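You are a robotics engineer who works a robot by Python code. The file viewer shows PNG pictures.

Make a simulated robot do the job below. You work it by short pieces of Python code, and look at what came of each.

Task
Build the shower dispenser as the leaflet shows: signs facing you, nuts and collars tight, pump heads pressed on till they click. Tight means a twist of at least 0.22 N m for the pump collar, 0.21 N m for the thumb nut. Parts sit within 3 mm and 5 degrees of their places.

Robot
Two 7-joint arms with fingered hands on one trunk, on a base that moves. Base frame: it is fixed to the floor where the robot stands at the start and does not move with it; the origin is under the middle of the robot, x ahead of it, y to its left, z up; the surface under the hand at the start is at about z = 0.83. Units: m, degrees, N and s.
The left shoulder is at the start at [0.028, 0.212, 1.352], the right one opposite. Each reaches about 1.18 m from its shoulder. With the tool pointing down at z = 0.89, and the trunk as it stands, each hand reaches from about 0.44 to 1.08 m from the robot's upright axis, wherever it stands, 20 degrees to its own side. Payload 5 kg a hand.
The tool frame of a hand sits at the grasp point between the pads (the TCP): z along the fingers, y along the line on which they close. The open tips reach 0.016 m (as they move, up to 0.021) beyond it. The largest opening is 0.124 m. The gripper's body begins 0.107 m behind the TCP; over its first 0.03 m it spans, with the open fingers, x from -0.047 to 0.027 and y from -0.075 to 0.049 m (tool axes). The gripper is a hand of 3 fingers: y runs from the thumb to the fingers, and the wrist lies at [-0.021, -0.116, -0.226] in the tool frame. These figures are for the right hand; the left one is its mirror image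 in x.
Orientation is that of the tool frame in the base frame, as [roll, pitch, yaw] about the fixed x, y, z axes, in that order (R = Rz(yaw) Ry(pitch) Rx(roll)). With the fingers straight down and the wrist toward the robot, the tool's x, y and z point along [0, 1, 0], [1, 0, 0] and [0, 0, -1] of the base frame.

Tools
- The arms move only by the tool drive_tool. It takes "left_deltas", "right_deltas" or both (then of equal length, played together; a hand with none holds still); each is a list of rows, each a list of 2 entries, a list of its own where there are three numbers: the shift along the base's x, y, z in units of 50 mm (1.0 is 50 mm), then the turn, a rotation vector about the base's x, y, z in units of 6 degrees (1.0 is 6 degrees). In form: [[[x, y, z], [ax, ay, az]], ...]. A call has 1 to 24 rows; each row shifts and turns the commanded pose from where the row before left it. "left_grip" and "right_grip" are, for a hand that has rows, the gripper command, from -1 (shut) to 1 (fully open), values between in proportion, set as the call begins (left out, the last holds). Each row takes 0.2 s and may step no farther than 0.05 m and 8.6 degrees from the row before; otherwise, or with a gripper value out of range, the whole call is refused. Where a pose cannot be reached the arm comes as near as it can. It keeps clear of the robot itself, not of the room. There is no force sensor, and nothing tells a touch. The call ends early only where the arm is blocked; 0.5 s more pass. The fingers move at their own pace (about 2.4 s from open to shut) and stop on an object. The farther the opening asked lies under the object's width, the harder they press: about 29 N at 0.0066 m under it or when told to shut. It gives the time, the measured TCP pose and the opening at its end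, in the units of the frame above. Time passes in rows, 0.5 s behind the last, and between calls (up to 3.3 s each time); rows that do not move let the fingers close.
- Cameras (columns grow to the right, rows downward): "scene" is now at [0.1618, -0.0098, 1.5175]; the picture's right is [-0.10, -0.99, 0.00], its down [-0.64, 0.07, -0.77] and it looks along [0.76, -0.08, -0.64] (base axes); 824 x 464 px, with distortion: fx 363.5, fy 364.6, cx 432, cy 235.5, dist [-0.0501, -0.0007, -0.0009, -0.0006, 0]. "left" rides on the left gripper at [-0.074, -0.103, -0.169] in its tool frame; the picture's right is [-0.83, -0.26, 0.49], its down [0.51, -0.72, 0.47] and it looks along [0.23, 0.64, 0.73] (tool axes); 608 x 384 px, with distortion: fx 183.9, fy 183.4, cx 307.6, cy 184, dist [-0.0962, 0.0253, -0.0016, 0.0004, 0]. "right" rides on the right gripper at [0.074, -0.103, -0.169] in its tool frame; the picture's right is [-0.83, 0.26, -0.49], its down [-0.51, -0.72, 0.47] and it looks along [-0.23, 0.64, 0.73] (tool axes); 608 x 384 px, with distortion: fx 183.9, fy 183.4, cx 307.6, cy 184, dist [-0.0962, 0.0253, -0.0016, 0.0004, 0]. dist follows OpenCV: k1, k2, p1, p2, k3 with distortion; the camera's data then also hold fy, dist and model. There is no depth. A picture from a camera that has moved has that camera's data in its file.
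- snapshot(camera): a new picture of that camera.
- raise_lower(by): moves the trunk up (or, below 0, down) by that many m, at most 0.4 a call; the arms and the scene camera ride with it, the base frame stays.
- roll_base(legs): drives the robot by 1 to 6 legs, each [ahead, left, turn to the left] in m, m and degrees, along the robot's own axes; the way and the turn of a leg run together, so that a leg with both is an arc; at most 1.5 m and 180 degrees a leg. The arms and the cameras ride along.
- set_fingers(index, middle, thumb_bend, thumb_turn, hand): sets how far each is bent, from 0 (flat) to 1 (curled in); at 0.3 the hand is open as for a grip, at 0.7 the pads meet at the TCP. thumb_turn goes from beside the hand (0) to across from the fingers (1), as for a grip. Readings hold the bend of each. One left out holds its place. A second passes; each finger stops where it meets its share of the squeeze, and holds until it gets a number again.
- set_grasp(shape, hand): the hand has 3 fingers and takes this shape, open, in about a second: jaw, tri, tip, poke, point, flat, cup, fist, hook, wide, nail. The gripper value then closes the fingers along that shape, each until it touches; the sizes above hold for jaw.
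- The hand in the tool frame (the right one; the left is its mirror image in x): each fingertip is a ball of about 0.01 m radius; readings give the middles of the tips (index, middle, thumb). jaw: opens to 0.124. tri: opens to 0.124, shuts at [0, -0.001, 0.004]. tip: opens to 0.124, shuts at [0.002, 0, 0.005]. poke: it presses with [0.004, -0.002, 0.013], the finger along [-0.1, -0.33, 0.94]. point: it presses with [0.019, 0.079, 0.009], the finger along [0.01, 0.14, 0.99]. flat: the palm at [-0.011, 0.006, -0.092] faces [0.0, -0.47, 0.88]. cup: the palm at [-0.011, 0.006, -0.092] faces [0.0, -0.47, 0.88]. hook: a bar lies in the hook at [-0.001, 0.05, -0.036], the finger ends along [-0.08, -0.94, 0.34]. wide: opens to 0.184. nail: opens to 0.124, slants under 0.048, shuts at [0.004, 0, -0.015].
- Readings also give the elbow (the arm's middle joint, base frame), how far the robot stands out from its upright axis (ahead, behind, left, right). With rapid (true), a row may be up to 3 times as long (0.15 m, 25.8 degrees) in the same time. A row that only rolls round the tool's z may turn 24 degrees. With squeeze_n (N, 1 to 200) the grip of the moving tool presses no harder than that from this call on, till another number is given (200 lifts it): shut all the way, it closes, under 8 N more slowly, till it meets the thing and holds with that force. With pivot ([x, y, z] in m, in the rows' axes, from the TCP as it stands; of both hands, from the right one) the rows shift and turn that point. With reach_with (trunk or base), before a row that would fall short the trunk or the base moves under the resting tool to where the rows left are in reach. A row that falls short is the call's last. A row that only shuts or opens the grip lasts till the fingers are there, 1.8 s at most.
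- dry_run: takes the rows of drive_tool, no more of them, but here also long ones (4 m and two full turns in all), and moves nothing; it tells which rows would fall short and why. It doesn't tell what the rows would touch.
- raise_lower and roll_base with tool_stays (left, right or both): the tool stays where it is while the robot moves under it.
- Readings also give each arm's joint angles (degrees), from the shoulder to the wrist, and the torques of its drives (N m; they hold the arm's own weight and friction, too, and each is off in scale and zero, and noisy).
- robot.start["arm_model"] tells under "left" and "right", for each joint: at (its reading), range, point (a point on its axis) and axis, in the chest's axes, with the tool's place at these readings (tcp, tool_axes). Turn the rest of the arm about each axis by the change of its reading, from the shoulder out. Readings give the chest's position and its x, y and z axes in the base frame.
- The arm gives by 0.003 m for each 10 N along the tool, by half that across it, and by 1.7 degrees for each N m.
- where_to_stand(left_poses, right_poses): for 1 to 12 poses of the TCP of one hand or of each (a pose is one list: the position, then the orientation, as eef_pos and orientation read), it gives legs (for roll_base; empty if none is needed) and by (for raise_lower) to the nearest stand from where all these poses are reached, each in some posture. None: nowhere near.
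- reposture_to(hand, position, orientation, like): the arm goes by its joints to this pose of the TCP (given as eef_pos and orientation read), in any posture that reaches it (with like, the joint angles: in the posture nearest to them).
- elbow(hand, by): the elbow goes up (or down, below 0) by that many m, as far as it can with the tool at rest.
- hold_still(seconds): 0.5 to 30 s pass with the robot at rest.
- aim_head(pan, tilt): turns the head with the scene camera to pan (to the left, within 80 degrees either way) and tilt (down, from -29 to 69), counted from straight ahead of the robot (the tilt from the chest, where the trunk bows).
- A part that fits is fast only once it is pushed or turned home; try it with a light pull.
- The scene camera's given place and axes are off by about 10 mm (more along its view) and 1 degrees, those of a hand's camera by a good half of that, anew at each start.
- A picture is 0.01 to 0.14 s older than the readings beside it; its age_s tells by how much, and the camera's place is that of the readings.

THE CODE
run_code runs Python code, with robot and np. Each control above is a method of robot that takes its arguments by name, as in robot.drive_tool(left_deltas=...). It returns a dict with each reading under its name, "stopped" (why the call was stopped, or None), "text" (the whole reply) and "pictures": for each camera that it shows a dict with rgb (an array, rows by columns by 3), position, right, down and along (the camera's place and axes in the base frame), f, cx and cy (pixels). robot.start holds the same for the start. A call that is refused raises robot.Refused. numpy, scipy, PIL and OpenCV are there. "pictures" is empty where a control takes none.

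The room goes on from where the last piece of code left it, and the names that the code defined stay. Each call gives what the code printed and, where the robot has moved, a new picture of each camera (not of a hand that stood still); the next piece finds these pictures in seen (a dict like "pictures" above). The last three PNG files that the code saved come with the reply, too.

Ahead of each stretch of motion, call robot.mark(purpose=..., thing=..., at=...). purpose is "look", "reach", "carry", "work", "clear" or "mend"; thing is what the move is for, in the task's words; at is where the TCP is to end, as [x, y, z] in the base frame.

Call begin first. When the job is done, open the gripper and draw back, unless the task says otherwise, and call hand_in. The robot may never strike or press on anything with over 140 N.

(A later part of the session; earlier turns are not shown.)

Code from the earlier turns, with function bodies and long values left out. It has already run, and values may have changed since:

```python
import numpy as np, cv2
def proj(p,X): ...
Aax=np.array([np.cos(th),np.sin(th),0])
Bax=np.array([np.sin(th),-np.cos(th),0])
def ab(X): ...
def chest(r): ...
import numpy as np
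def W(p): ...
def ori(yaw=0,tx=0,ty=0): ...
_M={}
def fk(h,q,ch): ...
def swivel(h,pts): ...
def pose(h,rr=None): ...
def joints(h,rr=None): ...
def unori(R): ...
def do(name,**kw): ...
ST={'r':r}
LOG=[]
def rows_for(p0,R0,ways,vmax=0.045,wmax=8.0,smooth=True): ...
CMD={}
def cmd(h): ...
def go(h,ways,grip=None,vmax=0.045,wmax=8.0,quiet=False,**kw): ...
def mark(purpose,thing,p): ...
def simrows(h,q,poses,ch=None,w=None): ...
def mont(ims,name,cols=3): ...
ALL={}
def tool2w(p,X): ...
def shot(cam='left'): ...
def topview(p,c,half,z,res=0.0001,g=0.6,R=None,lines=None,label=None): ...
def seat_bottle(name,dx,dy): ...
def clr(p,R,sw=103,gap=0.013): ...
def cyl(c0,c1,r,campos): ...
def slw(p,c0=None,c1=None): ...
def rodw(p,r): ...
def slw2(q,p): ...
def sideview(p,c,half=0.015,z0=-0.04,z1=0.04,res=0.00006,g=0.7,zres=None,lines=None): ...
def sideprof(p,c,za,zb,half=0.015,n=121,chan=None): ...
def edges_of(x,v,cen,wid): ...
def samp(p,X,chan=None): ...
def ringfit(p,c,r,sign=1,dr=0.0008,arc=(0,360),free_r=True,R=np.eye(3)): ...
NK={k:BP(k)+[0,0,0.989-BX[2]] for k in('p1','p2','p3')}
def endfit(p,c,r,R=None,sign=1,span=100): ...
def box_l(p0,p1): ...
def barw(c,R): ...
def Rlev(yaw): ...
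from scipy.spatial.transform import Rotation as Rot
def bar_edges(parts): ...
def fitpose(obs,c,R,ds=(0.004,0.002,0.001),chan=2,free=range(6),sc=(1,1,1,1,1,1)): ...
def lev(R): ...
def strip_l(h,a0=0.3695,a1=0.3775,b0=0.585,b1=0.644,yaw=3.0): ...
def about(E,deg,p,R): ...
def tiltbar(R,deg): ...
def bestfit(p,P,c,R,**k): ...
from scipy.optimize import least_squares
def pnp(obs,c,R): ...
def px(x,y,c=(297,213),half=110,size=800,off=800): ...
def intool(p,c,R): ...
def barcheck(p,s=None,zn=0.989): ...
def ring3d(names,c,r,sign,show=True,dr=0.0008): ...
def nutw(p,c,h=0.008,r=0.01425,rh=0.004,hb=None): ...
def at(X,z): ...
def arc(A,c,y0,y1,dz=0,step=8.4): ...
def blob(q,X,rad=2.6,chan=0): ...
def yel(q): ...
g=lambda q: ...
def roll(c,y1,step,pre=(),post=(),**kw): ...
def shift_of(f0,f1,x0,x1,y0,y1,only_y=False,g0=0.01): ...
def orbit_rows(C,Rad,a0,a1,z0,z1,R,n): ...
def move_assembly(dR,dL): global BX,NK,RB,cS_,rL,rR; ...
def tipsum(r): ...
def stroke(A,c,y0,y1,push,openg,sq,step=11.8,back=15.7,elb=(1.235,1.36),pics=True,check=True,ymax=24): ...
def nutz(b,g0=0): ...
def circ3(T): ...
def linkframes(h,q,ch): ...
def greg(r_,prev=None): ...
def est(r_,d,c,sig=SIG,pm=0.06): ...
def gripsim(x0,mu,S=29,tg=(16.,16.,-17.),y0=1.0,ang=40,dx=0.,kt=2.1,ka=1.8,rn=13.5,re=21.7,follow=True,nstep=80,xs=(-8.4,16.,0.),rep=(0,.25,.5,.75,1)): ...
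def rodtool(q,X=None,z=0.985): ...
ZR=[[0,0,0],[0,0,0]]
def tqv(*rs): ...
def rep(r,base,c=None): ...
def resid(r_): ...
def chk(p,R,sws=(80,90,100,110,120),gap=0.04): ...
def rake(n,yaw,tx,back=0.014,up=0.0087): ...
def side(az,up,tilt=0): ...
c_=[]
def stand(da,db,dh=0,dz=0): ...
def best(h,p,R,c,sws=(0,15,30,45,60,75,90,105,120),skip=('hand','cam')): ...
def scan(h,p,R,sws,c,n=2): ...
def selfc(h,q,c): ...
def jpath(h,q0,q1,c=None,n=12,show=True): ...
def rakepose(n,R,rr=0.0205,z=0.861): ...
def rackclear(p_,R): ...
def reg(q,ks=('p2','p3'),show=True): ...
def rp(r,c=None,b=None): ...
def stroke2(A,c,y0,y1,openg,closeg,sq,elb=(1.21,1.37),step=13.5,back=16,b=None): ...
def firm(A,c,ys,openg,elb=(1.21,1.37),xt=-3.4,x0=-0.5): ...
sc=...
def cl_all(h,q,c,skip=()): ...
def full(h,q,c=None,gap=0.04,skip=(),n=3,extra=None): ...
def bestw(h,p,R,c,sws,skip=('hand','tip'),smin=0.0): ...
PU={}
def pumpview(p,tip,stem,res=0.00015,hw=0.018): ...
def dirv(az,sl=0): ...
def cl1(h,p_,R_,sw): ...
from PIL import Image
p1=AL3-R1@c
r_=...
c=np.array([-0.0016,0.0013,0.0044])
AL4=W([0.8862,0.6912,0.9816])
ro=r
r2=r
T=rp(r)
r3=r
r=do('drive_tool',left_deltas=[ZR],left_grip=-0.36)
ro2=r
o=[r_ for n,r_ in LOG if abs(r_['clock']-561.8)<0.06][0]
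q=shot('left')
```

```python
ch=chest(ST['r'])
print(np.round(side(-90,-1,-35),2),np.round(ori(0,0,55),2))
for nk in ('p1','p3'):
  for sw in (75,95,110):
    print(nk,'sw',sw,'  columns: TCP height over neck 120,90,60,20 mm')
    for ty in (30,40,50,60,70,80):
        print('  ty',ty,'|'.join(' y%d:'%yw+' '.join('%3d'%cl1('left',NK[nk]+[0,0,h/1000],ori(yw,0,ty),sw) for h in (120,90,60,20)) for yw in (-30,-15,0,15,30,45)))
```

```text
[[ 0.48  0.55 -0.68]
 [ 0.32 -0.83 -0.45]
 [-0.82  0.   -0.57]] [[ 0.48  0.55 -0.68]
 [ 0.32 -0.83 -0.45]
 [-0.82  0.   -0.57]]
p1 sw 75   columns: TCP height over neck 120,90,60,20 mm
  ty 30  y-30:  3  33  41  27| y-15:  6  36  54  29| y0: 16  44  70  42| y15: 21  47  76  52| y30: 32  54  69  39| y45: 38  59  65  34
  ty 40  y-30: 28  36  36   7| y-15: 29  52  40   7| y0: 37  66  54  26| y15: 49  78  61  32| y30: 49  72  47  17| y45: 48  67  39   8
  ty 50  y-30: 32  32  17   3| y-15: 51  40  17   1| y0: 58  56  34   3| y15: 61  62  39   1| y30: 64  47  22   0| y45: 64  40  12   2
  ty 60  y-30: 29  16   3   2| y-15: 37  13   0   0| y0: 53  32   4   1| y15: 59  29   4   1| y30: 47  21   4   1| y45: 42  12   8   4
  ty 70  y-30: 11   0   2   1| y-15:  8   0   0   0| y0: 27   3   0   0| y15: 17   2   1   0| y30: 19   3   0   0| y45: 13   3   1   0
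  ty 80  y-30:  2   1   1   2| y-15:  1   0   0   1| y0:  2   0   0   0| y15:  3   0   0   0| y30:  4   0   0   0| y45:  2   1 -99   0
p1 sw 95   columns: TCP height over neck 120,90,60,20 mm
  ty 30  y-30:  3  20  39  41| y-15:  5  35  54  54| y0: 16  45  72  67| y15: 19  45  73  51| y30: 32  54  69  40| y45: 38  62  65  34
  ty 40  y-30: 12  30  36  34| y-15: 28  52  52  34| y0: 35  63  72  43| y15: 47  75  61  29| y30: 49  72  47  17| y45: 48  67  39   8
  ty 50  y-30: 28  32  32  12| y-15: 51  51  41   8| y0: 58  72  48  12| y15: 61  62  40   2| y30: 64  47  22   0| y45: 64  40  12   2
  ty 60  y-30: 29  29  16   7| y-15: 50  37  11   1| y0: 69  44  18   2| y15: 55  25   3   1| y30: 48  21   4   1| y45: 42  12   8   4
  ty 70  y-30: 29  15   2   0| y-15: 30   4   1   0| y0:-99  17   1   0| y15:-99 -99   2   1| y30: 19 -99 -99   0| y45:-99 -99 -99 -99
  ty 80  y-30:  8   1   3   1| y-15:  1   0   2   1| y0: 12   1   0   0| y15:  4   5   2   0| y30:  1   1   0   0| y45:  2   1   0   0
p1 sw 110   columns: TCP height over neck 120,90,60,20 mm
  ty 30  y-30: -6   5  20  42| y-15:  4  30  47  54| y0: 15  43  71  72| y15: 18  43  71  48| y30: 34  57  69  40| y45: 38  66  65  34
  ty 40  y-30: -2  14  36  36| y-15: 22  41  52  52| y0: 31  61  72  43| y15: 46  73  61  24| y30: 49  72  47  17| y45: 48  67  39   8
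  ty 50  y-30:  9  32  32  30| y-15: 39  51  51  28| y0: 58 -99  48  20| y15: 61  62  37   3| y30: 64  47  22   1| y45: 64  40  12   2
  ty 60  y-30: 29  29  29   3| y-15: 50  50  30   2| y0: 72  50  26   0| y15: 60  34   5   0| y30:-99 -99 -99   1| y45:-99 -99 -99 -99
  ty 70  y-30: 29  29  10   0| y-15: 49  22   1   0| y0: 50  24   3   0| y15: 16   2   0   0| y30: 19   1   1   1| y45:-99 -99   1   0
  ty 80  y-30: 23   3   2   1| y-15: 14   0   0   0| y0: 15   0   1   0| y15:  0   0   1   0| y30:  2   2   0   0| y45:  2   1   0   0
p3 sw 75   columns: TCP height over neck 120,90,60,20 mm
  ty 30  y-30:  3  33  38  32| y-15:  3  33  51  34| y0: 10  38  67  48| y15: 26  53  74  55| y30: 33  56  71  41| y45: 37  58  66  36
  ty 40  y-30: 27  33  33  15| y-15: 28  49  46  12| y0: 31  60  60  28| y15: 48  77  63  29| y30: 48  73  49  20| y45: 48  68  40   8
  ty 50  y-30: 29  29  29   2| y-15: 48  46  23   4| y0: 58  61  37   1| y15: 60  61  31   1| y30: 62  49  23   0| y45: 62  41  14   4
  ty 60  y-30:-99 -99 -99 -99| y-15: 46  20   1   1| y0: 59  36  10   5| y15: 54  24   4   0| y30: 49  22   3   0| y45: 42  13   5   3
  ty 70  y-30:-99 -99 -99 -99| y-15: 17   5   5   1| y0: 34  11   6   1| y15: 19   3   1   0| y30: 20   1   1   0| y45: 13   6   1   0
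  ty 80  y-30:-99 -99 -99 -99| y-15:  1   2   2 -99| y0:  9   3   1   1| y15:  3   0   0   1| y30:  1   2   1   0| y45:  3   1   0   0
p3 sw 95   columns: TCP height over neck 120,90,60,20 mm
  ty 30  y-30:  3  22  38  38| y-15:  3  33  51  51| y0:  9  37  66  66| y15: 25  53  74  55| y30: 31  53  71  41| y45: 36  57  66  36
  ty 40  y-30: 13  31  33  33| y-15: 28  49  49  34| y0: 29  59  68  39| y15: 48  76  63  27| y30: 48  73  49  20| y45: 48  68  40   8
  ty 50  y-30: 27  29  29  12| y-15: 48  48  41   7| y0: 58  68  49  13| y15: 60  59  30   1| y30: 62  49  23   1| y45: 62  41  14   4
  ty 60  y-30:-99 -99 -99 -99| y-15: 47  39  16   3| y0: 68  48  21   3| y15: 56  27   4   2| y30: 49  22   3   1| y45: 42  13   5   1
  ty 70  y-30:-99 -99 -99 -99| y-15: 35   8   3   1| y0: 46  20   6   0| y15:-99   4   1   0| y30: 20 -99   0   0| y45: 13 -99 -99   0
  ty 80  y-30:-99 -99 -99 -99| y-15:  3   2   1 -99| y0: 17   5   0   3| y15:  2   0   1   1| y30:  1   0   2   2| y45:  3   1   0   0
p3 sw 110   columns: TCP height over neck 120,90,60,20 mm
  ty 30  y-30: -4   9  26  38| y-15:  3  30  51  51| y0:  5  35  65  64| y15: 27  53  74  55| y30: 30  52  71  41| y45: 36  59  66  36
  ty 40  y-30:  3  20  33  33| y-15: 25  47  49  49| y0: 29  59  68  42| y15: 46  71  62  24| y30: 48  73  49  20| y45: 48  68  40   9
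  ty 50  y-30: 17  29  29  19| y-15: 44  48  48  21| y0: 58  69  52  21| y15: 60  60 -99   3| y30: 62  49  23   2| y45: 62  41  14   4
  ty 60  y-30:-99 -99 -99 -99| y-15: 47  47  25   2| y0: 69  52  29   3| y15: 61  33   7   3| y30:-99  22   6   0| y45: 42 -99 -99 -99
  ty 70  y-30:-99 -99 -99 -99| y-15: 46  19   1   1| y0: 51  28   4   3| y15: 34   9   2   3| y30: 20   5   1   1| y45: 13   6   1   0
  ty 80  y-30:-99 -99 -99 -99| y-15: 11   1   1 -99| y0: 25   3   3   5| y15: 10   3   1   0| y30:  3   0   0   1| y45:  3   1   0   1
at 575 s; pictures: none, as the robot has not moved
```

```python
def ppt(k,s):
    u=PU[k]['be']-PU[k]['tip'];u/=np.linalg.norm(u);return PU[k]['tip']+u*s/1000
print(ab(ppt('mid',106)).round(4),ab(ppt('front',106)).round(4))
def planf(h,ways,every=2,q=None,start=None,skip=('tip',),gap=0.03,**kw):
    q=joints(h) if q is None else q;p0,R0=start or cmd(h);c_=chest(ST['r']);rows,poses=rows_for(p0,R0,ways,**kw);qs=simrows(h,q,poses,c_);rng_=_M[h]['rng'];worst=(9,)
    for i,(qq,(p,R)) in enumerate(zip(qs,poses)):
        f_=full(h,qq,c_,gap=gap,skip=skip,n=2);worst=min(worst,f_[0]);pts=fk(h,qq,c_)[0];mar=np.minimum(qq-rng_[:,0],rng_[:,1]-qq)
        if i%every==0 or i==len(qs)-1: print(i,ab(p).round(3),np.round(unori(R)),'sw %.0f'%swivel(h,pts),'j%d %.0f'%(mar.argmin()+1,mar.min()),f_)
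    print('rows',len(rows),'worst',worst);return qs[-1]
pc,Rc=cmd('left');Rm=ori(-20.3,0,4);Pm=ppt('mid',106)
w1=[(pc+[0,0,0.04],Rc)]
w2=[(W([0.55,0.665,1.035]),ori(-10,0,0)),(W([0.30,0.67,1.02]),ori(-15,0,0)),(Pm+W([0.012,0,0.055]),Rm)]
qq=planf('left',w1+w2)
qq=planf('left',[(Pm+[0,0,0.005],Rm)],q=qq,start=w2[-1])
```

```text
[0.1697 0.687  0.8493] [0.1638 0.5763 0.8514]
0 [0.888 0.691 1.026] [-34.  -2.  -0.] sw 97 j5 49 [(0.054, 'upshelf', 'drum'), (0.058, 'back', 'hand')]
2 [0.804 0.684 1.028] [-28.  -2.   0.] sw 100 j3 44 [(0.056, 'upshelf', 'drum'), (0.064, 'back', 'hand')]
4 [0.719 0.678 1.03 ] [-22.  -1.   0.] sw 102 j3 39 [(0.052, 'upshelf', 'drum'), (0.056, 'upshelf', 'neck')]
6 [0.635 0.671 1.033] [-16.  -1.   0.] sw 102 j3 39 [(0.044, 'upshelf', 'drum'), (0.051, 'upshelf', 'neck')]
8 [0.55  0.665 1.035] [-10.   0.  -0.] sw 102 j3 40 [(0.041, 'upshelf', 'drum'), (0.051, 'upshelf', 'neck')]
10 [0.467 0.667 1.03 ] [-12.   0.  -0.] sw 102 j3 41 [(0.04, 'upshelf', 'fore'), (0.045, 'upshelf', 'drum')]
12 [0.383 0.668 1.025] [-13.   0.  -0.] sw 102 j3 41 [(0.032, 'upshelf', 'fore'), (0.049, 'upshelf', 'drum')]
14 [0.3  0.67 1.02] [-15.   0.  -0.] sw 101 j3 42 [(0.027, 'upshelf', 'fore'), (0.053, 'upshelf', 'drum')]
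16 [0.241 0.678 0.962] [-18.   0.   2.] sw 100 j2 37 [(0.059, 'upshelf', 'fore'), (0.07, 'back', 'hand')]
18 [0.182 0.687 0.904] [-20.   0.   4.] sw 99 j2 30 [(0.032, 'rightwall', 'hand'), (0.034, 'rightwall', 'cam')]
rows 19 worst (0.027, 'upshelf', 'fore')
0 [0.176 0.687 0.879] [-20.   0.   4.] sw 98 j2 29 [(0.026, 'rightwall', 'hand'), (0.028, 'rightwall', 'cam')]
1 [0.17  0.687 0.854] [-20.   0.   4.] sw 98 j2 27 [(0.02, 'rightwall', 'hand'), (0.022, 'rightwall', 'cam')]
rows 2 worst (0.02, 'rightwall', 'hand')
at 575 s; pictures: none, as the robot has not moved
```

```python
mark('clear','left thumb nut',w1[0][0])
r=go('left',[(pc+[0,0,0.038],Rc,2)],quiet=True)
mark('reach','pump',Pm)
r=do('set_grasp',shape='tip',hand='left');print(r['left_bend'],(np.array(r['left_fingertips'])*1000).round(1).tolist())
w2=[(W([0.58,0.662,1.022]),ori(-12,0,0)),(W([0.32,0.67,1.0]),ori(-15,0,0)),(Pm+W([0.012,0,0.05]),Rm)]
r=go('left',w2,grip=-0.5)
print(r['left_bend'],(np.array(r['left_fingertips'])*1000).round(1).tolist())
q=shot('left');Image.fromarray(q['rgb']).resize((1216,768),Image.LANCZOS).save('/tmp/l.png')
```

```text
[0.32, 0.91, 0.33, 0.97] [[-1.4, 65.1, 5.1], [13.3, -5.2, -52.7], [-0.3, -72.3, 2.0]]
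t 582.3 stop None | left tcp [0.1821 0.6874 0.8988] ori [-19.9  -0.    4.2] gap 0.0299 sw 98 q [  94.4    7.  -105.8   75.4   51.8  -47.    66.3] tq [45.62, -5.17, 19.83, 0.86, -0.81, 0.31, 0.43] (0.029, 'rightwall', 'cam')
   err mm [ 0.4  0.4 -0.5] deg [ 0.07 -0.19  0.4 ]
[0.59, 0.93, 0.6, 1.0] [[-1.4, 24.9, 5.1], [12.6, -3.4, -56.1], [-0.8, -25.9, 3.7]]
at 582 s; pictures: scene, left, l.png
```

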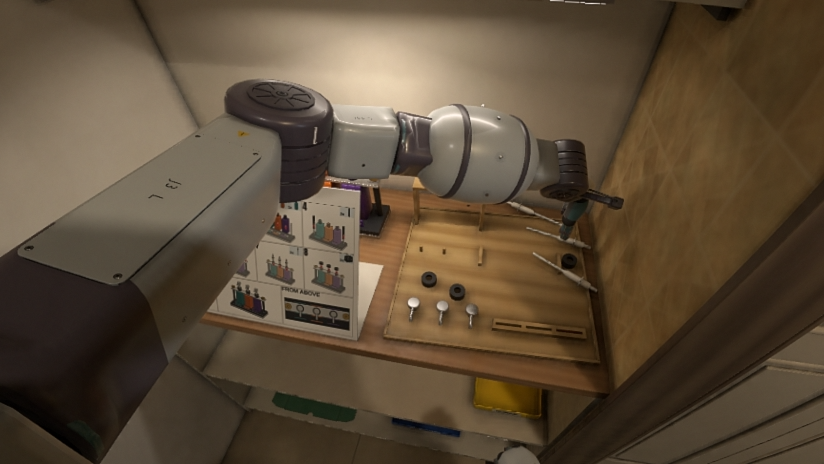

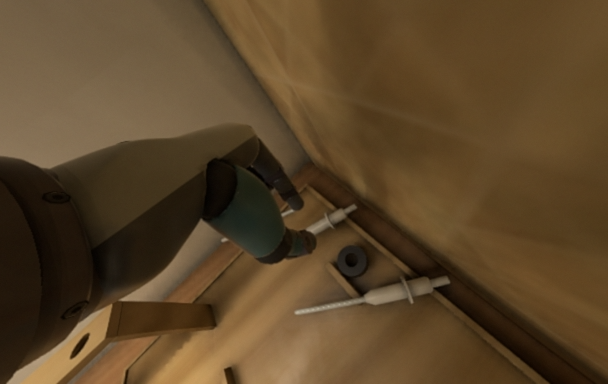

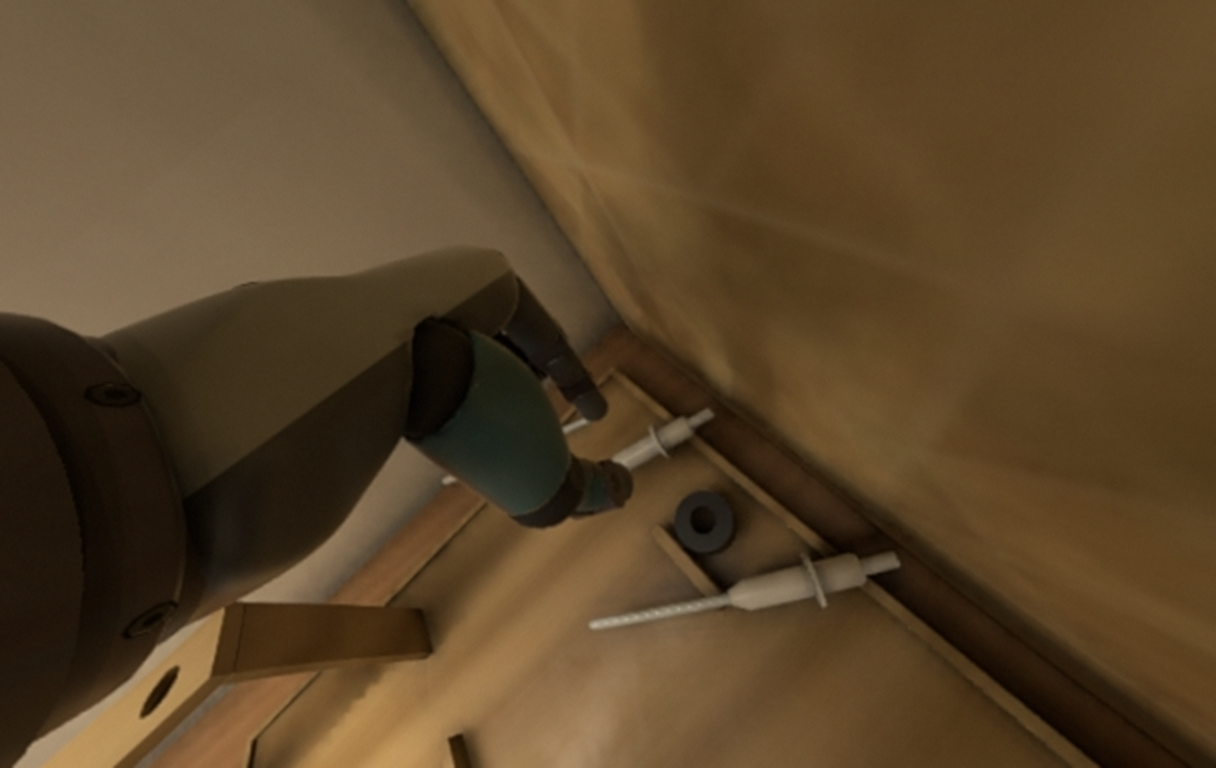

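```python
print(q['name']);QM=q
ims=[pumpview(q,ppt(k,0),ppt(k,158)) for k in ('mid','front')]
mont(ims,'/tmp/m.png',1)
RAB=np.stack([Aax,-Bax,[0,0,1]],1)
Image.fromarray(topview(q,W([0.16,0.68,0.831]),(0.09,0.15),0.831,res=0.0003,R=RAB,lines=[[W([0.11,0.5,0.831]),W([0.11,0.812,0.831]),W([0.3,0.812,0.831])]])).save('/tmp/t.png')
```

```text
L158
at 582 s; pictures: m.png, t.png
```

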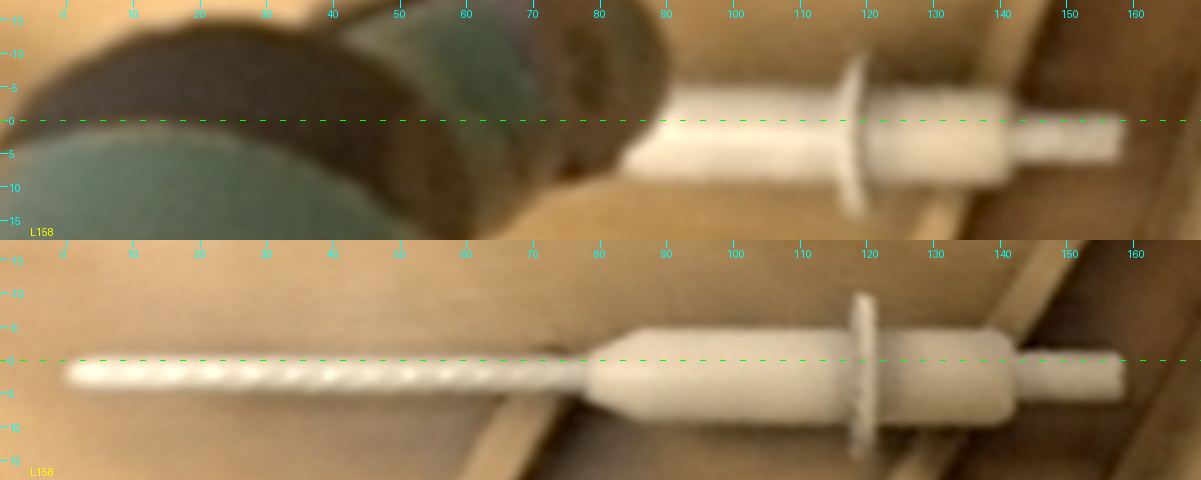

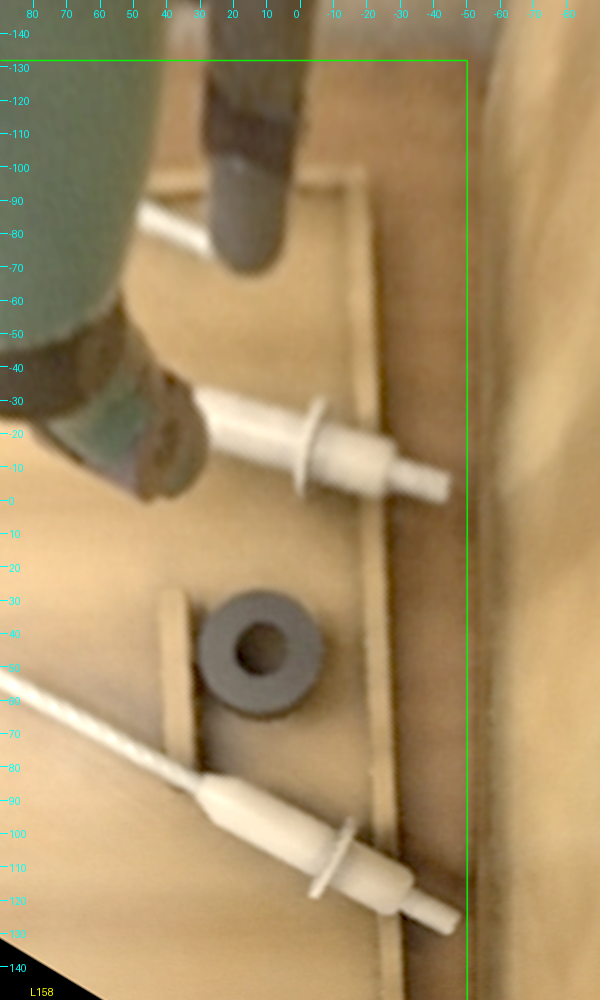

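```python
def reaim(q,k,s,dv,z):
    tip,stem=ppt(k,0),ppt(k,158);u=(stem-tip)/np.linalg.norm(stem-tip);d=(tip+stem)/2-q['position'];v=np.cross(u,d);v/=np.linalg.norm(v)
    X=ppt(k,s)+v*dv/1000;d=X-q['position'];return q['position']+d*(z-q['position'][2])/d[2]
Gm=reaim(QM,'mid',105,2.2,0.850);Gf=reaim(QM,'front',106,2.3,0.8515);print(ab(Gm).round(4),ab(Gf).round(4))
cT=np.array([-0.0011,-0.0003,0.0045]);Rm=ori(-20.3,-1.5,2)
P=at(Gm,0.8505)-Rm@cT
mark('reach','pump',P)
r=go('left',[(P+[0,0,0.012],Rm,2),(P,Rm,2)])
q=shot('left');print('balls',ab(tool2w(q,r['left_fingertips'][0])).round(4),ab(tool2w(q,r['left_fingertips'][2])).round(4),est(r,resid(r),cT))
Image.fromarray(pumpview(q,ppt('mid',0)+Gm-ppt('mid',105),ppt('mid',158)+Gm-ppt('mid',105),hw=0.03)).save('/tmp/m.png')
```

```text
[0.17   0.6893 0.85  ] [0.1627 0.5783 0.8515]
t 583.5 stop None | left tcp [0.1718 0.6897 0.8556] ori [-19.5  -1.5   2. ] gap 0.0299 sw 98 q [  91.4    4.1 -107.5   71.8   45.9  -46.3   69.5] tq [44.5, -6.11, 19.09, 0.89, -0.8, 0.13, 0.38] (0.011, 'rightwall', 'cam')
   err mm [ 0.7 -0.2  0.6] deg [ 0.   -0.    0.75]
balls [0.1607 0.7135 0.8515] [0.1783 0.6658 0.8515] F tool [0.3 0.6 0.5] Mz cw -0.03 +-0.08 chi 1.7
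at 584 s; pictures: scene, left, m.png
```

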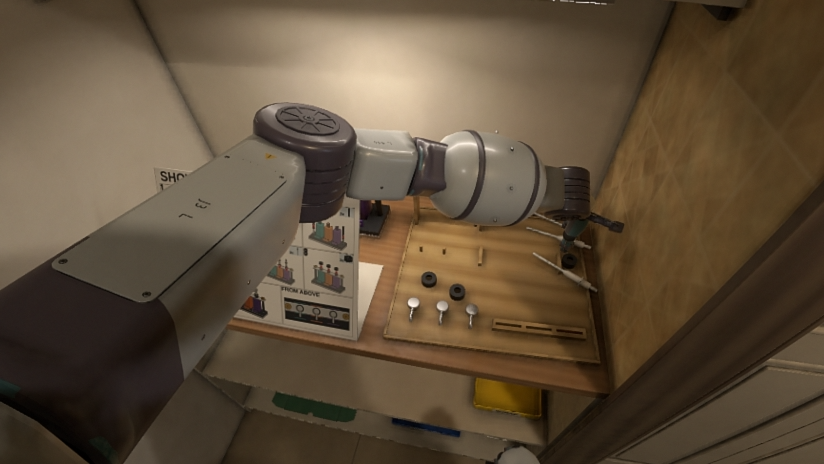

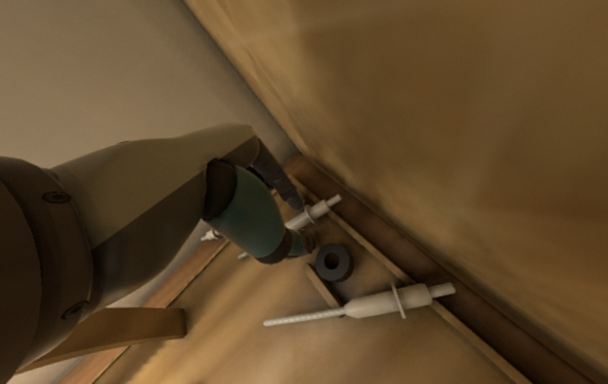

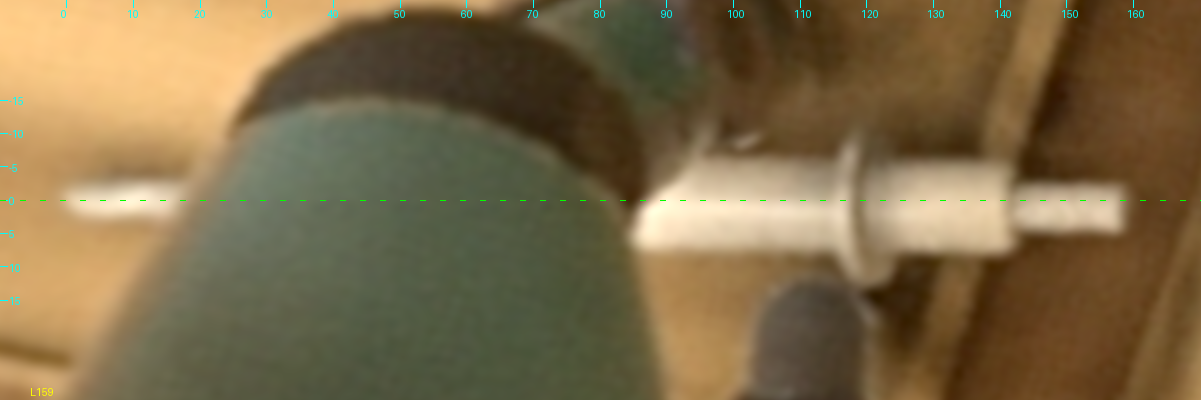

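```python
r=do('drive_tool',left_deltas=[[[0,0,-0.02],[0,0,0]],ZR],left_grip=-1,squeeze_n=5);CMD['left']=type(CMD['left'])((P+[0,0,-0.001],Rm))
print(r['clock'],r['left_finger_gap'],tipsum(r)[1].round(1).tolist(),pose('left')[0][2])
q=shot('left');ims=[pumpview(q,ppt('mid',0)+Gm-ppt('mid',105),ppt('mid',158)+Gm-ppt('mid',105),hw=0.03)]
mont(ims,'/tmp/m.png',1)
```

```text
584.4 0.0109 [[-3.7, 14.3, 5.1], [12.6, -3.4, -56.1], [0.3, -18.8, 3.8]] 0.8557
at 584 s; pictures: scene, left, m.png
```

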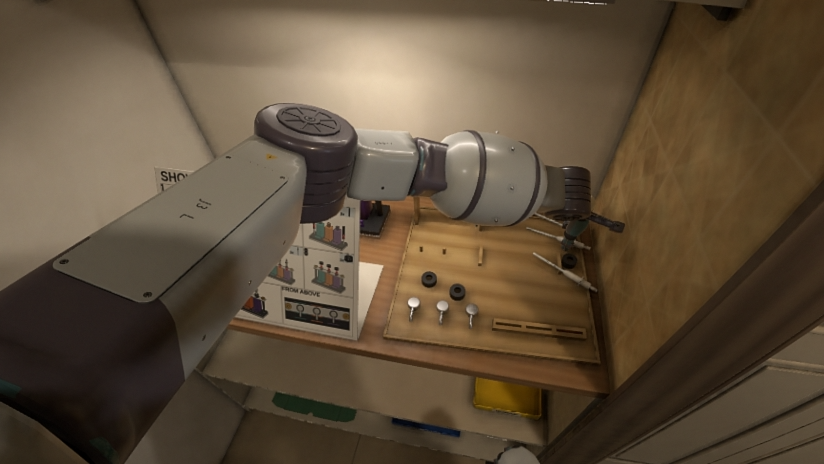

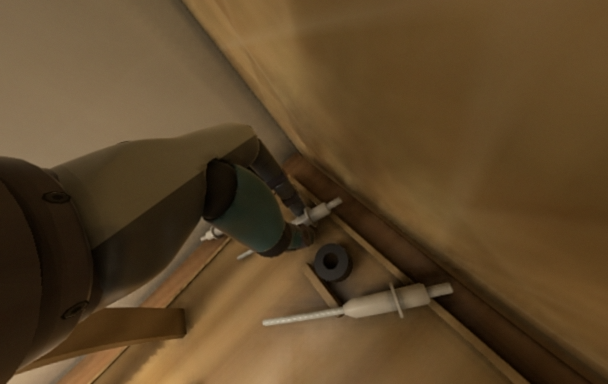

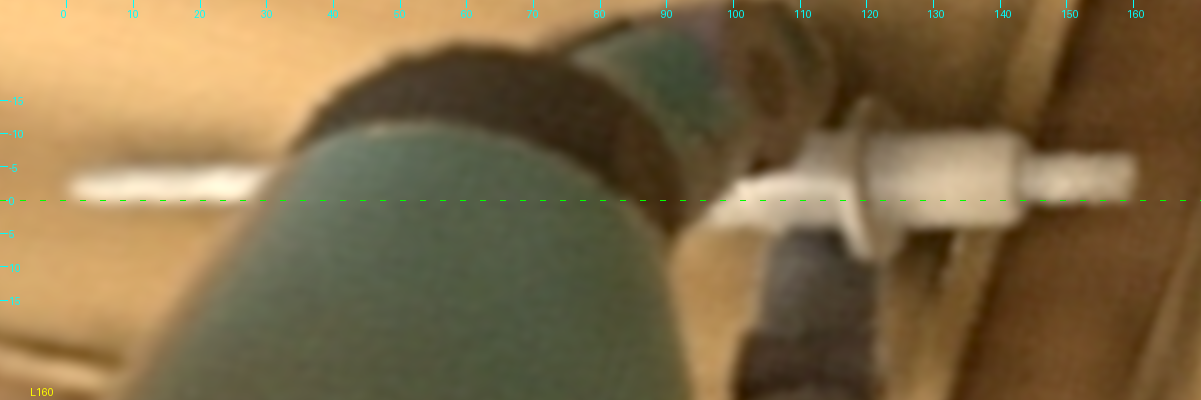

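```python
mark('carry','pump',NK['p3']+[0,0,0.02])
P1=P+W([0.008,0,0.034])
r=go('left',[(P+[0,0,0.004],Rm,1),(P+W([0.002,0,0.012]),Rm,1),(P1,Rm,2)])
print(r['left_finger_gap'],tipsum(r)[1].round(1).tolist())
q=shot('left');s_=shot('scene');dd=q['pose'][0]-ALL['L160']['pose'][0]+Gm-ppt('mid',105)
ims=[pumpview(p_,ppt('mid',0)+dd,ppt('mid',158)+dd,hw=0.03) for p_ in (q,s_)]
mont(ims,'/tmp/m.png',1)
```

```text
t 586.2 stop None | left tcp [0.1789 0.6884 0.89  ] ori [-19.5  -1.6   2. ] gap 0.007 sw 99 q [  94.1    6.  -106.6   75.4   47.7  -48.2   69.1] tq [45.29, -4.72, 19.6, 1.2, -0.87, 0.19, 0.39] (0.021, 'rightwall', 'cam')
   err mm [-0.2 -1.6  1. ] deg [-0.09 -0.03  0.76]
0.007 [[-3.0, 13.1, 5.0], [12.9, -3.6, -69.2], [0.2, -17.2, 4.1]]
at 586 s; pictures: scene, left, m.png
```

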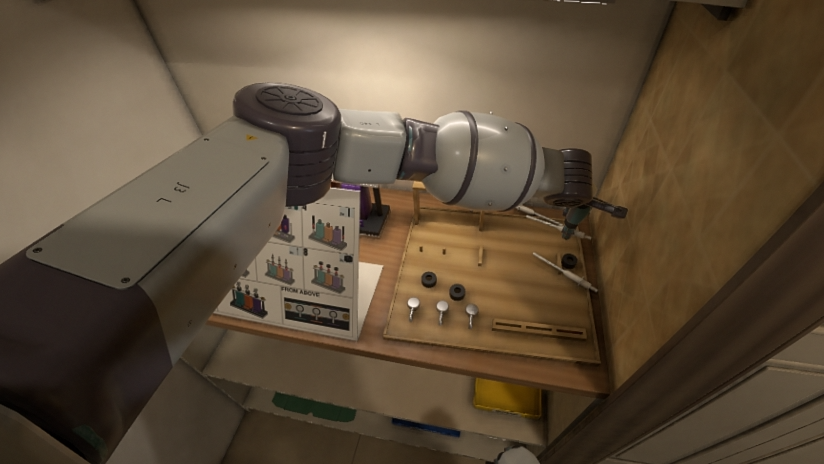

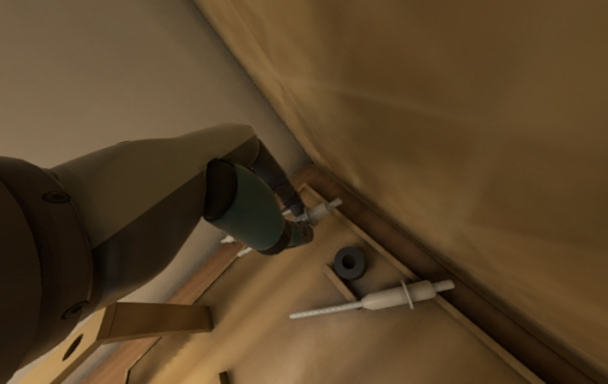

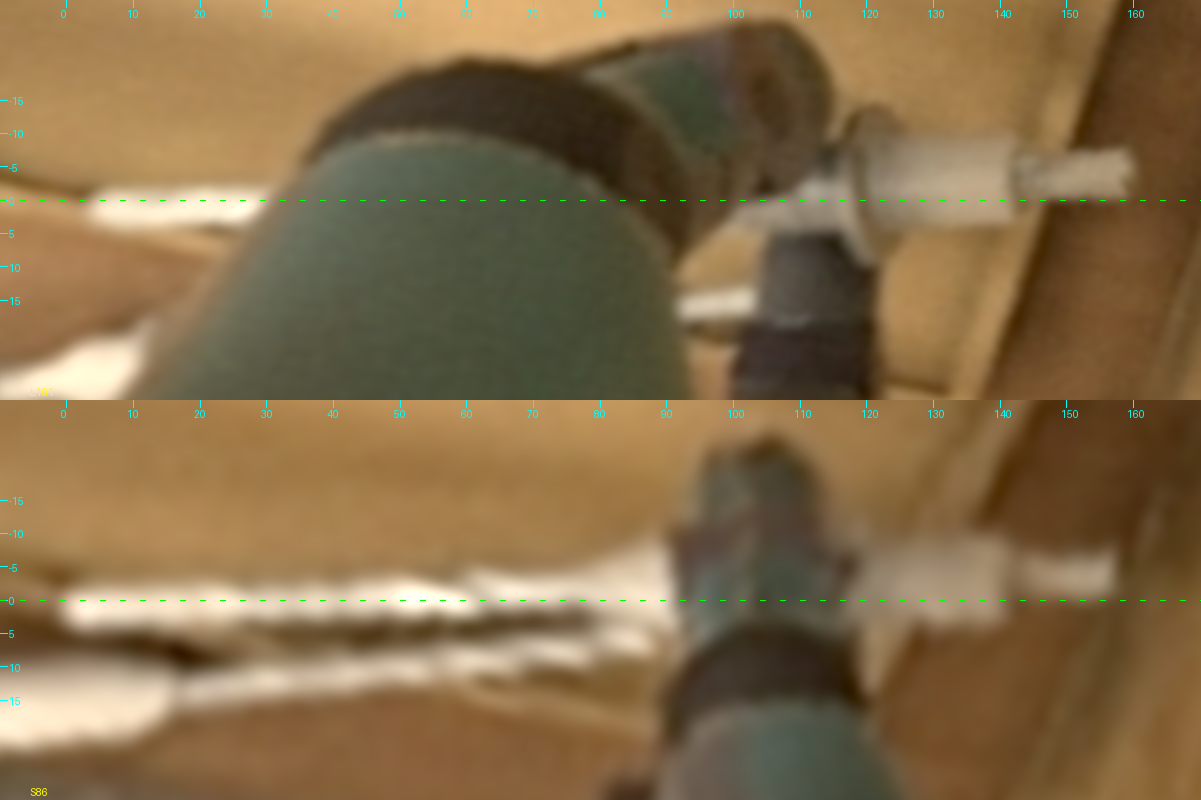

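```python
def pvray(p,tip,stem,s,v):
    u=(stem-tip)/np.linalg.norm(stem-tip);d=(tip+stem)/2-p['position'];w=np.cross(u,d);w/=np.linalg.norm(w)
    X=tip+u*s/1000+w*v/1000;d=X-p['position'];return p['position'],d/np.linalg.norm(d)
def pumpfit(obs,tip,stem,pinch=None,sp=0.0012):
    "obs: (picture, s on the pump, s seen, v seen, sigma mm) in pumpviews along tip..stem"
    rays=[(pvray(p,tip,stem,a,b),s/1000,sg/1000) for p,s,a,b,sg in obs]
    def mk(x):
        u=(stem-tip)/np.linalg.norm(stem-tip);u=Rot.from_rotvec(x[3:]).apply(u);return tip+x[:3],u
    def f(x):
        t,u=mk(x);o=[np.cross(t+u*s-O,d)/sg for (O,d),s,sg in rays]+[[x[3:]@u]]
        if pinch is not None:o.append(np.cross(pinch-t,u)/sp)
        return np.concatenate(o)
    o=least_squares(f,np.zeros(6),x_scale=1e-3);t,u=mk(o.x);return t,u,round(2*o.cost,1)
def pinchpt(q):
    T=q['tips'];return tool2w(q,(T[0]+T[2])/2)
def inhand(q,t,u):
    p_,R_=q['pose'];tt=R_.T@(t-p_);ut=R_.T@u;pc=(q['tips'][0]+q['tips'][2])/2;s=(pc-tt)@ut
    print('tip in tool',(tt*1000).round(1),'pinch s %.1f'%(s*1000),'axis-pinch',((tt+ut*s-pc)*1000).round(1),'pitch %.1f skew %.1f'%(np.degrees(np.arctan2(-ut[2],-ut[0])),np.degrees(np.arcsin(-ut[1]))));return tt,ut
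t0_,s0_=ppt('mid',0)+dd,ppt('mid',158)+dd
for obs in ([(q,0,3.3,1.2,.6),(q,158,159.3,-4,.6),(q,119.6,121,-2.3,.8)],[(q,0,3.3,1.2,.6),(q,158,159.3,-4,.6),(q,119.6,121,-2.3,.8),(s_,0,-0.5,1.5,2),(s_,158,157,-3.8,2)]):
    t,u,cs=pumpfit(obs,t0_,s0_,pinchpt(q));print(ab(t).round(4),ab(u).round(3),cs);TT,UT=inhand(q,t,u)
print(list(NK),ab(NK['p1']))
```

```text
[0.2746 0.727  0.8758] [-0.918 -0.386  0.095] 0.3
tip in tool [104.5   3.5  11.3] pinch s 106.3 axis-pinch [-0.  -0.2  0.2] pitch 3.5 skew 3.1
[0.2749 0.7272 0.8756] [-0.918 -0.385  0.093] 4.1
tip in tool [104.9   3.7  11.5] pinch s 106.6 axis-pinch [-0.   0.   0.6] pitch 3.4 skew 3.1
['p1', 'p2', 'p3'] [0.6891 0.6874 0.989 ]
at 586 s; pictures: none, as the robot has not moved
```

```python
def aim(R,TTl,X): return X-R@TTl
def fixskew(R,UTl):
    "roll about the a axis so that the pump lies in an upright plane along a"
    u=R@UTl;ang=np.arctan2(u@Bax,u[2]);best=min((abs(Rot.from_rotvec(Aax*s*ang).apply(u)@Bax),s) for s in(1,-1))[1];return Rot.from_rotvec(Aax*best*ang).as_matrix()@R
NO=W([0.0015,-0.0002,0]);N1=NK['p1']+NO
Re=fixskew(ori(0,0,62),UT);print(unori(Re),ab(Re@UT).round(3))
Pe=aim(Re,TT,N1+[0,0,0.016]+W([-0.006,0,0]))
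ways=[(W([0.225,0.675,0.955]),ori(-14,0,10)),(W([0.40,0.665,1.06]),ori(-3,0,38)),(Pe+W([-0.06,-0.006,0.012]),ori(0,0,57)),(Pe,Re)]
qq=planf('left',ways,every=2)
rows,poses=rows_for(*cmd('left'),ways)
print([ab(p_+R_@TT).round(3).tolist() for p_,R_ in poses])
```

```text
[ 0.      3.3837 62.    ] [-0.416 -0.     0.91 ]
0 [0.202 0.682 0.922] [-17.  -1.   6.] sw 98 j2 34 [(0.055, 'rightwall', 'cam'), (0.058, 'rightwall', 'hand')]
2 [0.26  0.673 0.976] [-12.  -0.  16.] sw 95 j2 44 [(0.072, 'leaflet', 'fore'), (0.073, 'upshelf', 'fore')]
4 [0.33  0.669 1.018] [-7. -1. 27.] sw 93 j4 47 [(0.065, 'leaflet', 'fore'), (0.072, 'upshelf', 'fore')]
6 [0.4   0.665 1.06 ] [-3.  0. 38.] sw 92 j4 43 [(0.078, 'upshelf', 'drum'), (0.078, 'upshelf', 'fore')]
8 [0.474 0.672 1.082] [-2. -0. 46.] sw 93 j4 45 [(0.082, 'upshelf', 'cam'), (0.084, 'back', 'hand')]
10 [0.548 0.68  1.104] [-1. -0. 53.] sw 90 j4 49 [(0.069, 'upshelf', 'cam'), (0.078, 'back', 'hand')]
12 [0.616 0.686 1.109] [ 0.  2. 59.] sw 86 j5 39 [(0.066, 'leaflet', 'fore'), (0.07, 'upshelf', 'cam')]
13 [0.646 0.689 1.103] [ 0.  3. 62.] sw 85 j5 34 [(0.055, 'leaflet', 'fore'), (0.061, 'leaflet', 'neck')]
rows 14 worst (0.055, 'leaflet', 'fore')
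[[0.299, 0.717, 0.9], [0.322, 0.703, 0.925], [0.355, 0.697, 0.937], [0.387, 0.691, 0.948], [0.417, 0.685, 0.961], [0.447, 0.679, 0.973], [0.475, 0.673, 0.986], [0.507, 0.675, 0.993], [0.539, 0.678, 0.999], [0.571, 0.681, 1.006], [0.602, 0.684, 1.013], [0.633, 0.687, 1.021], [0.659, 0.687, 1.013], [0.685, 0.687, 1.005]]
at 586 s; pictures: none, as the robot has not moved
```

```python
ways=[(W([0.205,0.665,0.97]),ori(-14,0,7)),(W([0.33,0.655,1.045]),ori(-5,0,25)),(Pe+W([-0.07,-0.008,0.016]),ori(0,1,54)),(Pe,Re,3)]
qq=planf('left',ways,every=2)
rows,poses=rows_for(*cmd('left'),ways)
print([ab(p_+R_@TT).round(3).tolist() for p_,R_ in poses])
```

```text
0 [0.192 0.677 0.929] [-17.  -1.   5.] sw 98 j2 32 [(0.04, 'rightwall', 'cam'), (0.046, 'rightwall', 'hand')]
2 [0.236 0.663 0.989] [-12.  -0.  11.] sw 96 j2 41 [(0.06, 'upshelf', 'fore'), (0.087, 'back', 'hand')]
4 [0.299 0.658 1.026] [-7. -0. 21.] sw 94 j4 46 [(0.059, 'upshelf', 'fore'), (0.071, 'upshelf', 'drum')]
6 [0.371 0.659 1.057] [-4. -0. 30.] sw 92 j4 43 [(0.059, 'upshelf', 'drum'), (0.062, 'upshelf', 'fore')]
8 [0.453 0.668 1.082] [-2.  0. 40.] sw 93 j4 43 [(0.063, 'upshelf', 'drum'), (0.07, 'upshelf', 'neck')]
10 [0.535 0.677 1.107] [-1.  1. 49.] sw 91 j4 47 [(0.059, 'upshelf', 'cam'), (0.068, 'upshelf', 'drum')]
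12 [0.599 0.684 1.114] [ 0.  2. 57.] sw 88 j5 45 [(0.06, 'upshelf', 'cam'), (0.073, 'back', 'hand')]
14 [0.646 0.689 1.103] [-0.  3. 62.] sw 85 j5 33 [(0.055, 'leaflet', 'fore'), (0.061, 'leaflet', 'neck')]
rows 15 worst (0.04, 'rightwall', 'cam')
[[0.29, 0.712, 0.91], [0.304, 0.693, 0.946], [0.334, 0.687, 0.957], [0.363, 0.68, 0.968], [0.392, 0.673, 0.979], [0.42, 0.667, 0.99], [0.456, 0.669, 0.995], [0.491, 0.672, 1.001], [0.526, 0.675, 1.006], [0.561, 0.678, 1.013], [0.594, 0.68, 1.02], [0.628, 0.683, 1.027], [0.647, 0.685, 1.02], [0.666, 0.686, 1.012], [0.685, 0.687, 1.005]]
at 586 s; pictures: none, as the robot has not moved
```

```python
mark('carry','pump',Pe)
r=go('left',ways)
print(r['left_finger_gap'],tipsum(r)[1].round(1).tolist())
q=shot('left');s_=shot('scene')
def predp(q): t=tool2w(q,TT);return t,t+q['pose'][1]@UT*0.158
t0_,s0_=predp(q)
mont([pumpview(p_,t0_,s0_,hw=0.03) for p_ in (q,s_)],'/tmp/m.png',1)
reg(q,('p1','p2'))
```

```text
t 589.9 stop None | left tcp [0.6448 0.6888 1.1043] ori [ 0.2  3.7 62. ] gap 0.007 sw 84 q [ 77.7  58.9 -71.5  85.5 129.5 -34.   15.6] tq [35.89, 9.04, 21.04, 4.51, 0.79, 0.55, 0.34] (0.054, 'leaflet', 'fore')
   err mm [-0.8 -0.5  1.3] deg [ 0.29 -0.02  0.22]
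0.007 [[-3.0, 13.1, 5.0], [12.9, -3.6, -69.2], [0.2, -17.2, 4.1]]
   p1 [-1.1  2.3  0. ] 8.4 0.93
   p2 [-7.3  1.2  0. ] 1.3 0.88
at 590 s; pictures: scene, left, m.png
```

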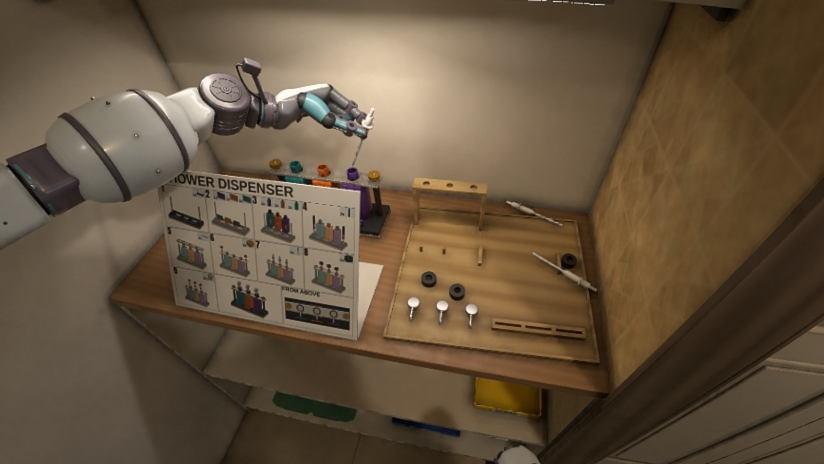

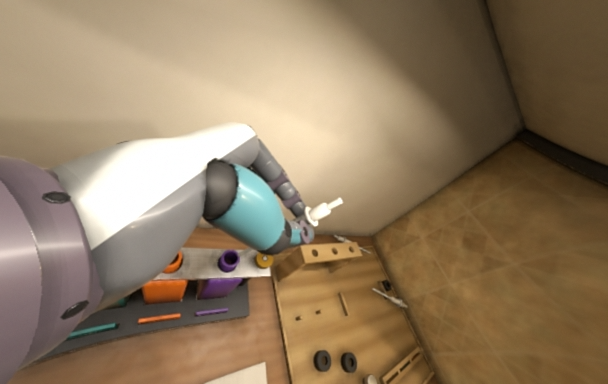

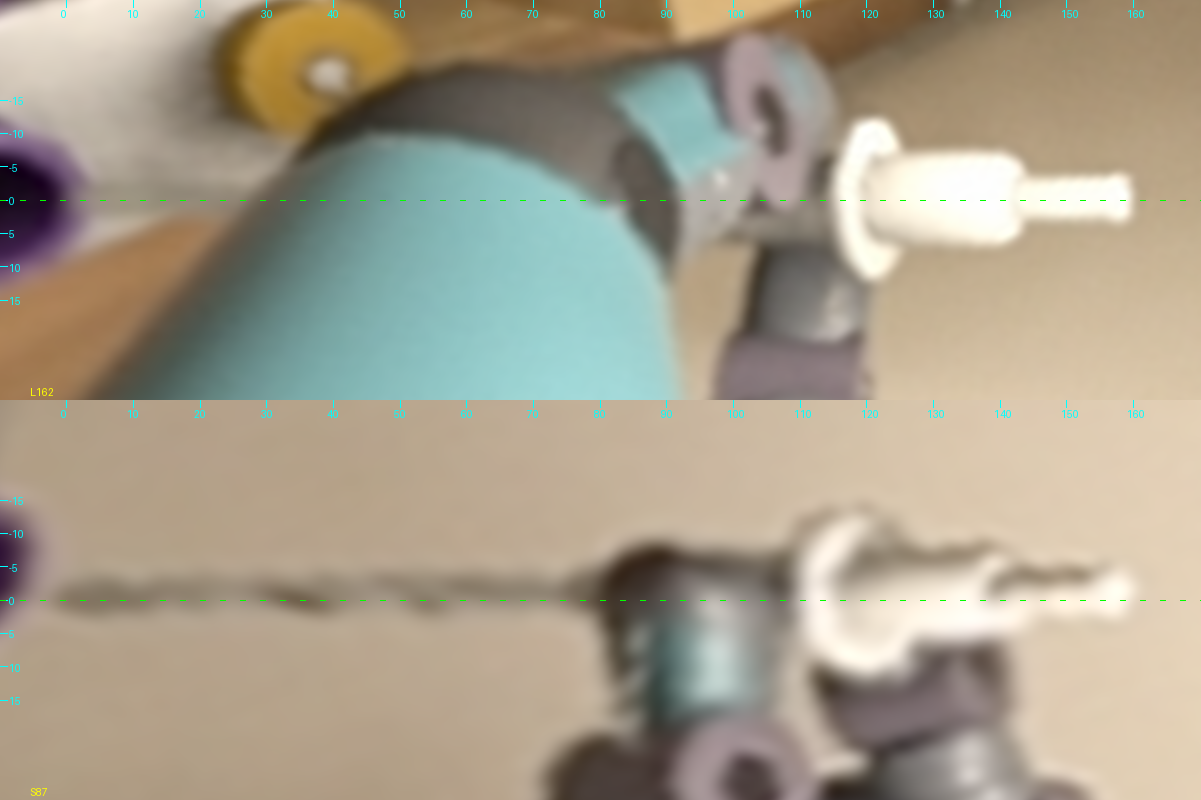

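```python
def overlay(p,X,half,curves,sc=8,g=0.8):
    uv=proj(p,X[None])[0];x0,y0=int(uv[0]-half),int(uv[1]-half)
    im=np.array(Image.fromarray(p['rgb']).crop((x0,y0,x0+2*half,y0+2*half)).resize((2*half*sc,)*2,Image.BICUBIC)).astype(float);im=(255*np.clip(im/np.percentile(im,99.5),0,1)**g).astype(np.uint8)
    for C,col in curves:
        w=(proj(p,np.array(C))-[x0,y0]+0.5)*sc-0.5;cv2.polylines(im,[np.round(w*16).astype(np.int32)],False,col,1,cv2.LINE_AA,4)
    return im
def rng3(c,r,n=(0,0,1)):
    n=np.array(n,float);e=np.cross(n,[1,0,0.1]);e/=np.linalg.norm(e);f_=np.cross(n,e);t=np.linspace(0,2*np.pi,40);return c+r*(np.cos(t)[:,None]*e+np.sin(t)[:,None]*f_)
u=(s0_-t0_)/0.158
cv=[(rng3(N1,0.0088),(0,255,0)),(rng3(N1,0.012),(0,255,0)),([t0_-u*0.025,t0_],(255,0,0)),(rng3(t0_,0.00275,u),(0,255,255))]
mont([overlay(q,N1,30,cv),overlay(s_,N1,30,cv)],'/tmp/m.png',2)
print(ab(q['position']),ab(s_['position']))
c_,r_,sc=ringfit(s_,N1,0.0088,sign=1,dr=0.0015);print(ab(c_-NK['p1'])*1000,r_,sc)
```

```text
Traceback (most recent call last):
  File "code292", line 12, in <module>
    mont([overlay(q,N1,30,cv),overlay(s_,N1,30,cv)],'/tmp/m.png',2)
          ~~~~~~~^^^^^^^^^^^^
  File "code292", line 3, in overlay
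    uv=proj(p,X[None])[0];x0,y0=int(uv[0]-half),int(uv[1]-half)
                                    ~~^^^
IndexError: invalid index to scalar variable.
at 590 s; pictures: none, as the robot has not moved
```

```python
def overlay(p,X,half,curves,sc=8,g=0.8):
    uv=np.ravel(proj(p,X));x0,y0=int(uv[0]-half),int(uv[1]-half)
    im=np.array(Image.fromarray(p['rgb']).crop((x0,y0,x0+2*half,y0+2*half)).resize((2*half*sc,)*2,Image.BICUBIC)).astype(float);im=(255*np.clip(im/np.percentile(im,99.5),0,1)**g).astype(np.uint8)
    for C,col in curves:
        w=(proj(p,np.array(C))-[x0,y0]+0.5)*sc-0.5;cv2.polylines(im,[np.round(w*16).astype(np.int32)],False,col,1,cv2.LINE_AA,4)
    return im
mont([overlay(q,N1,30,cv,10),overlay(s_,N1,30,cv,10)],'/tmp/m.png',2)
print(ab(q['position']),ab(s_['position']))
c_,r_,sc=ringfit(s_,N1,0.0088,sign=1,dr=0.0015);print(ab(c_-NK['p1'])*1000,r_,sc)
```

```text
[0.7523 0.5903 1.2541] [0.3782 0.066  1.5047]
[1.0965 2.2389 0.    ] 0.008747283763220901 0.8318157360119984
at 590 s; pictures: m.png
```

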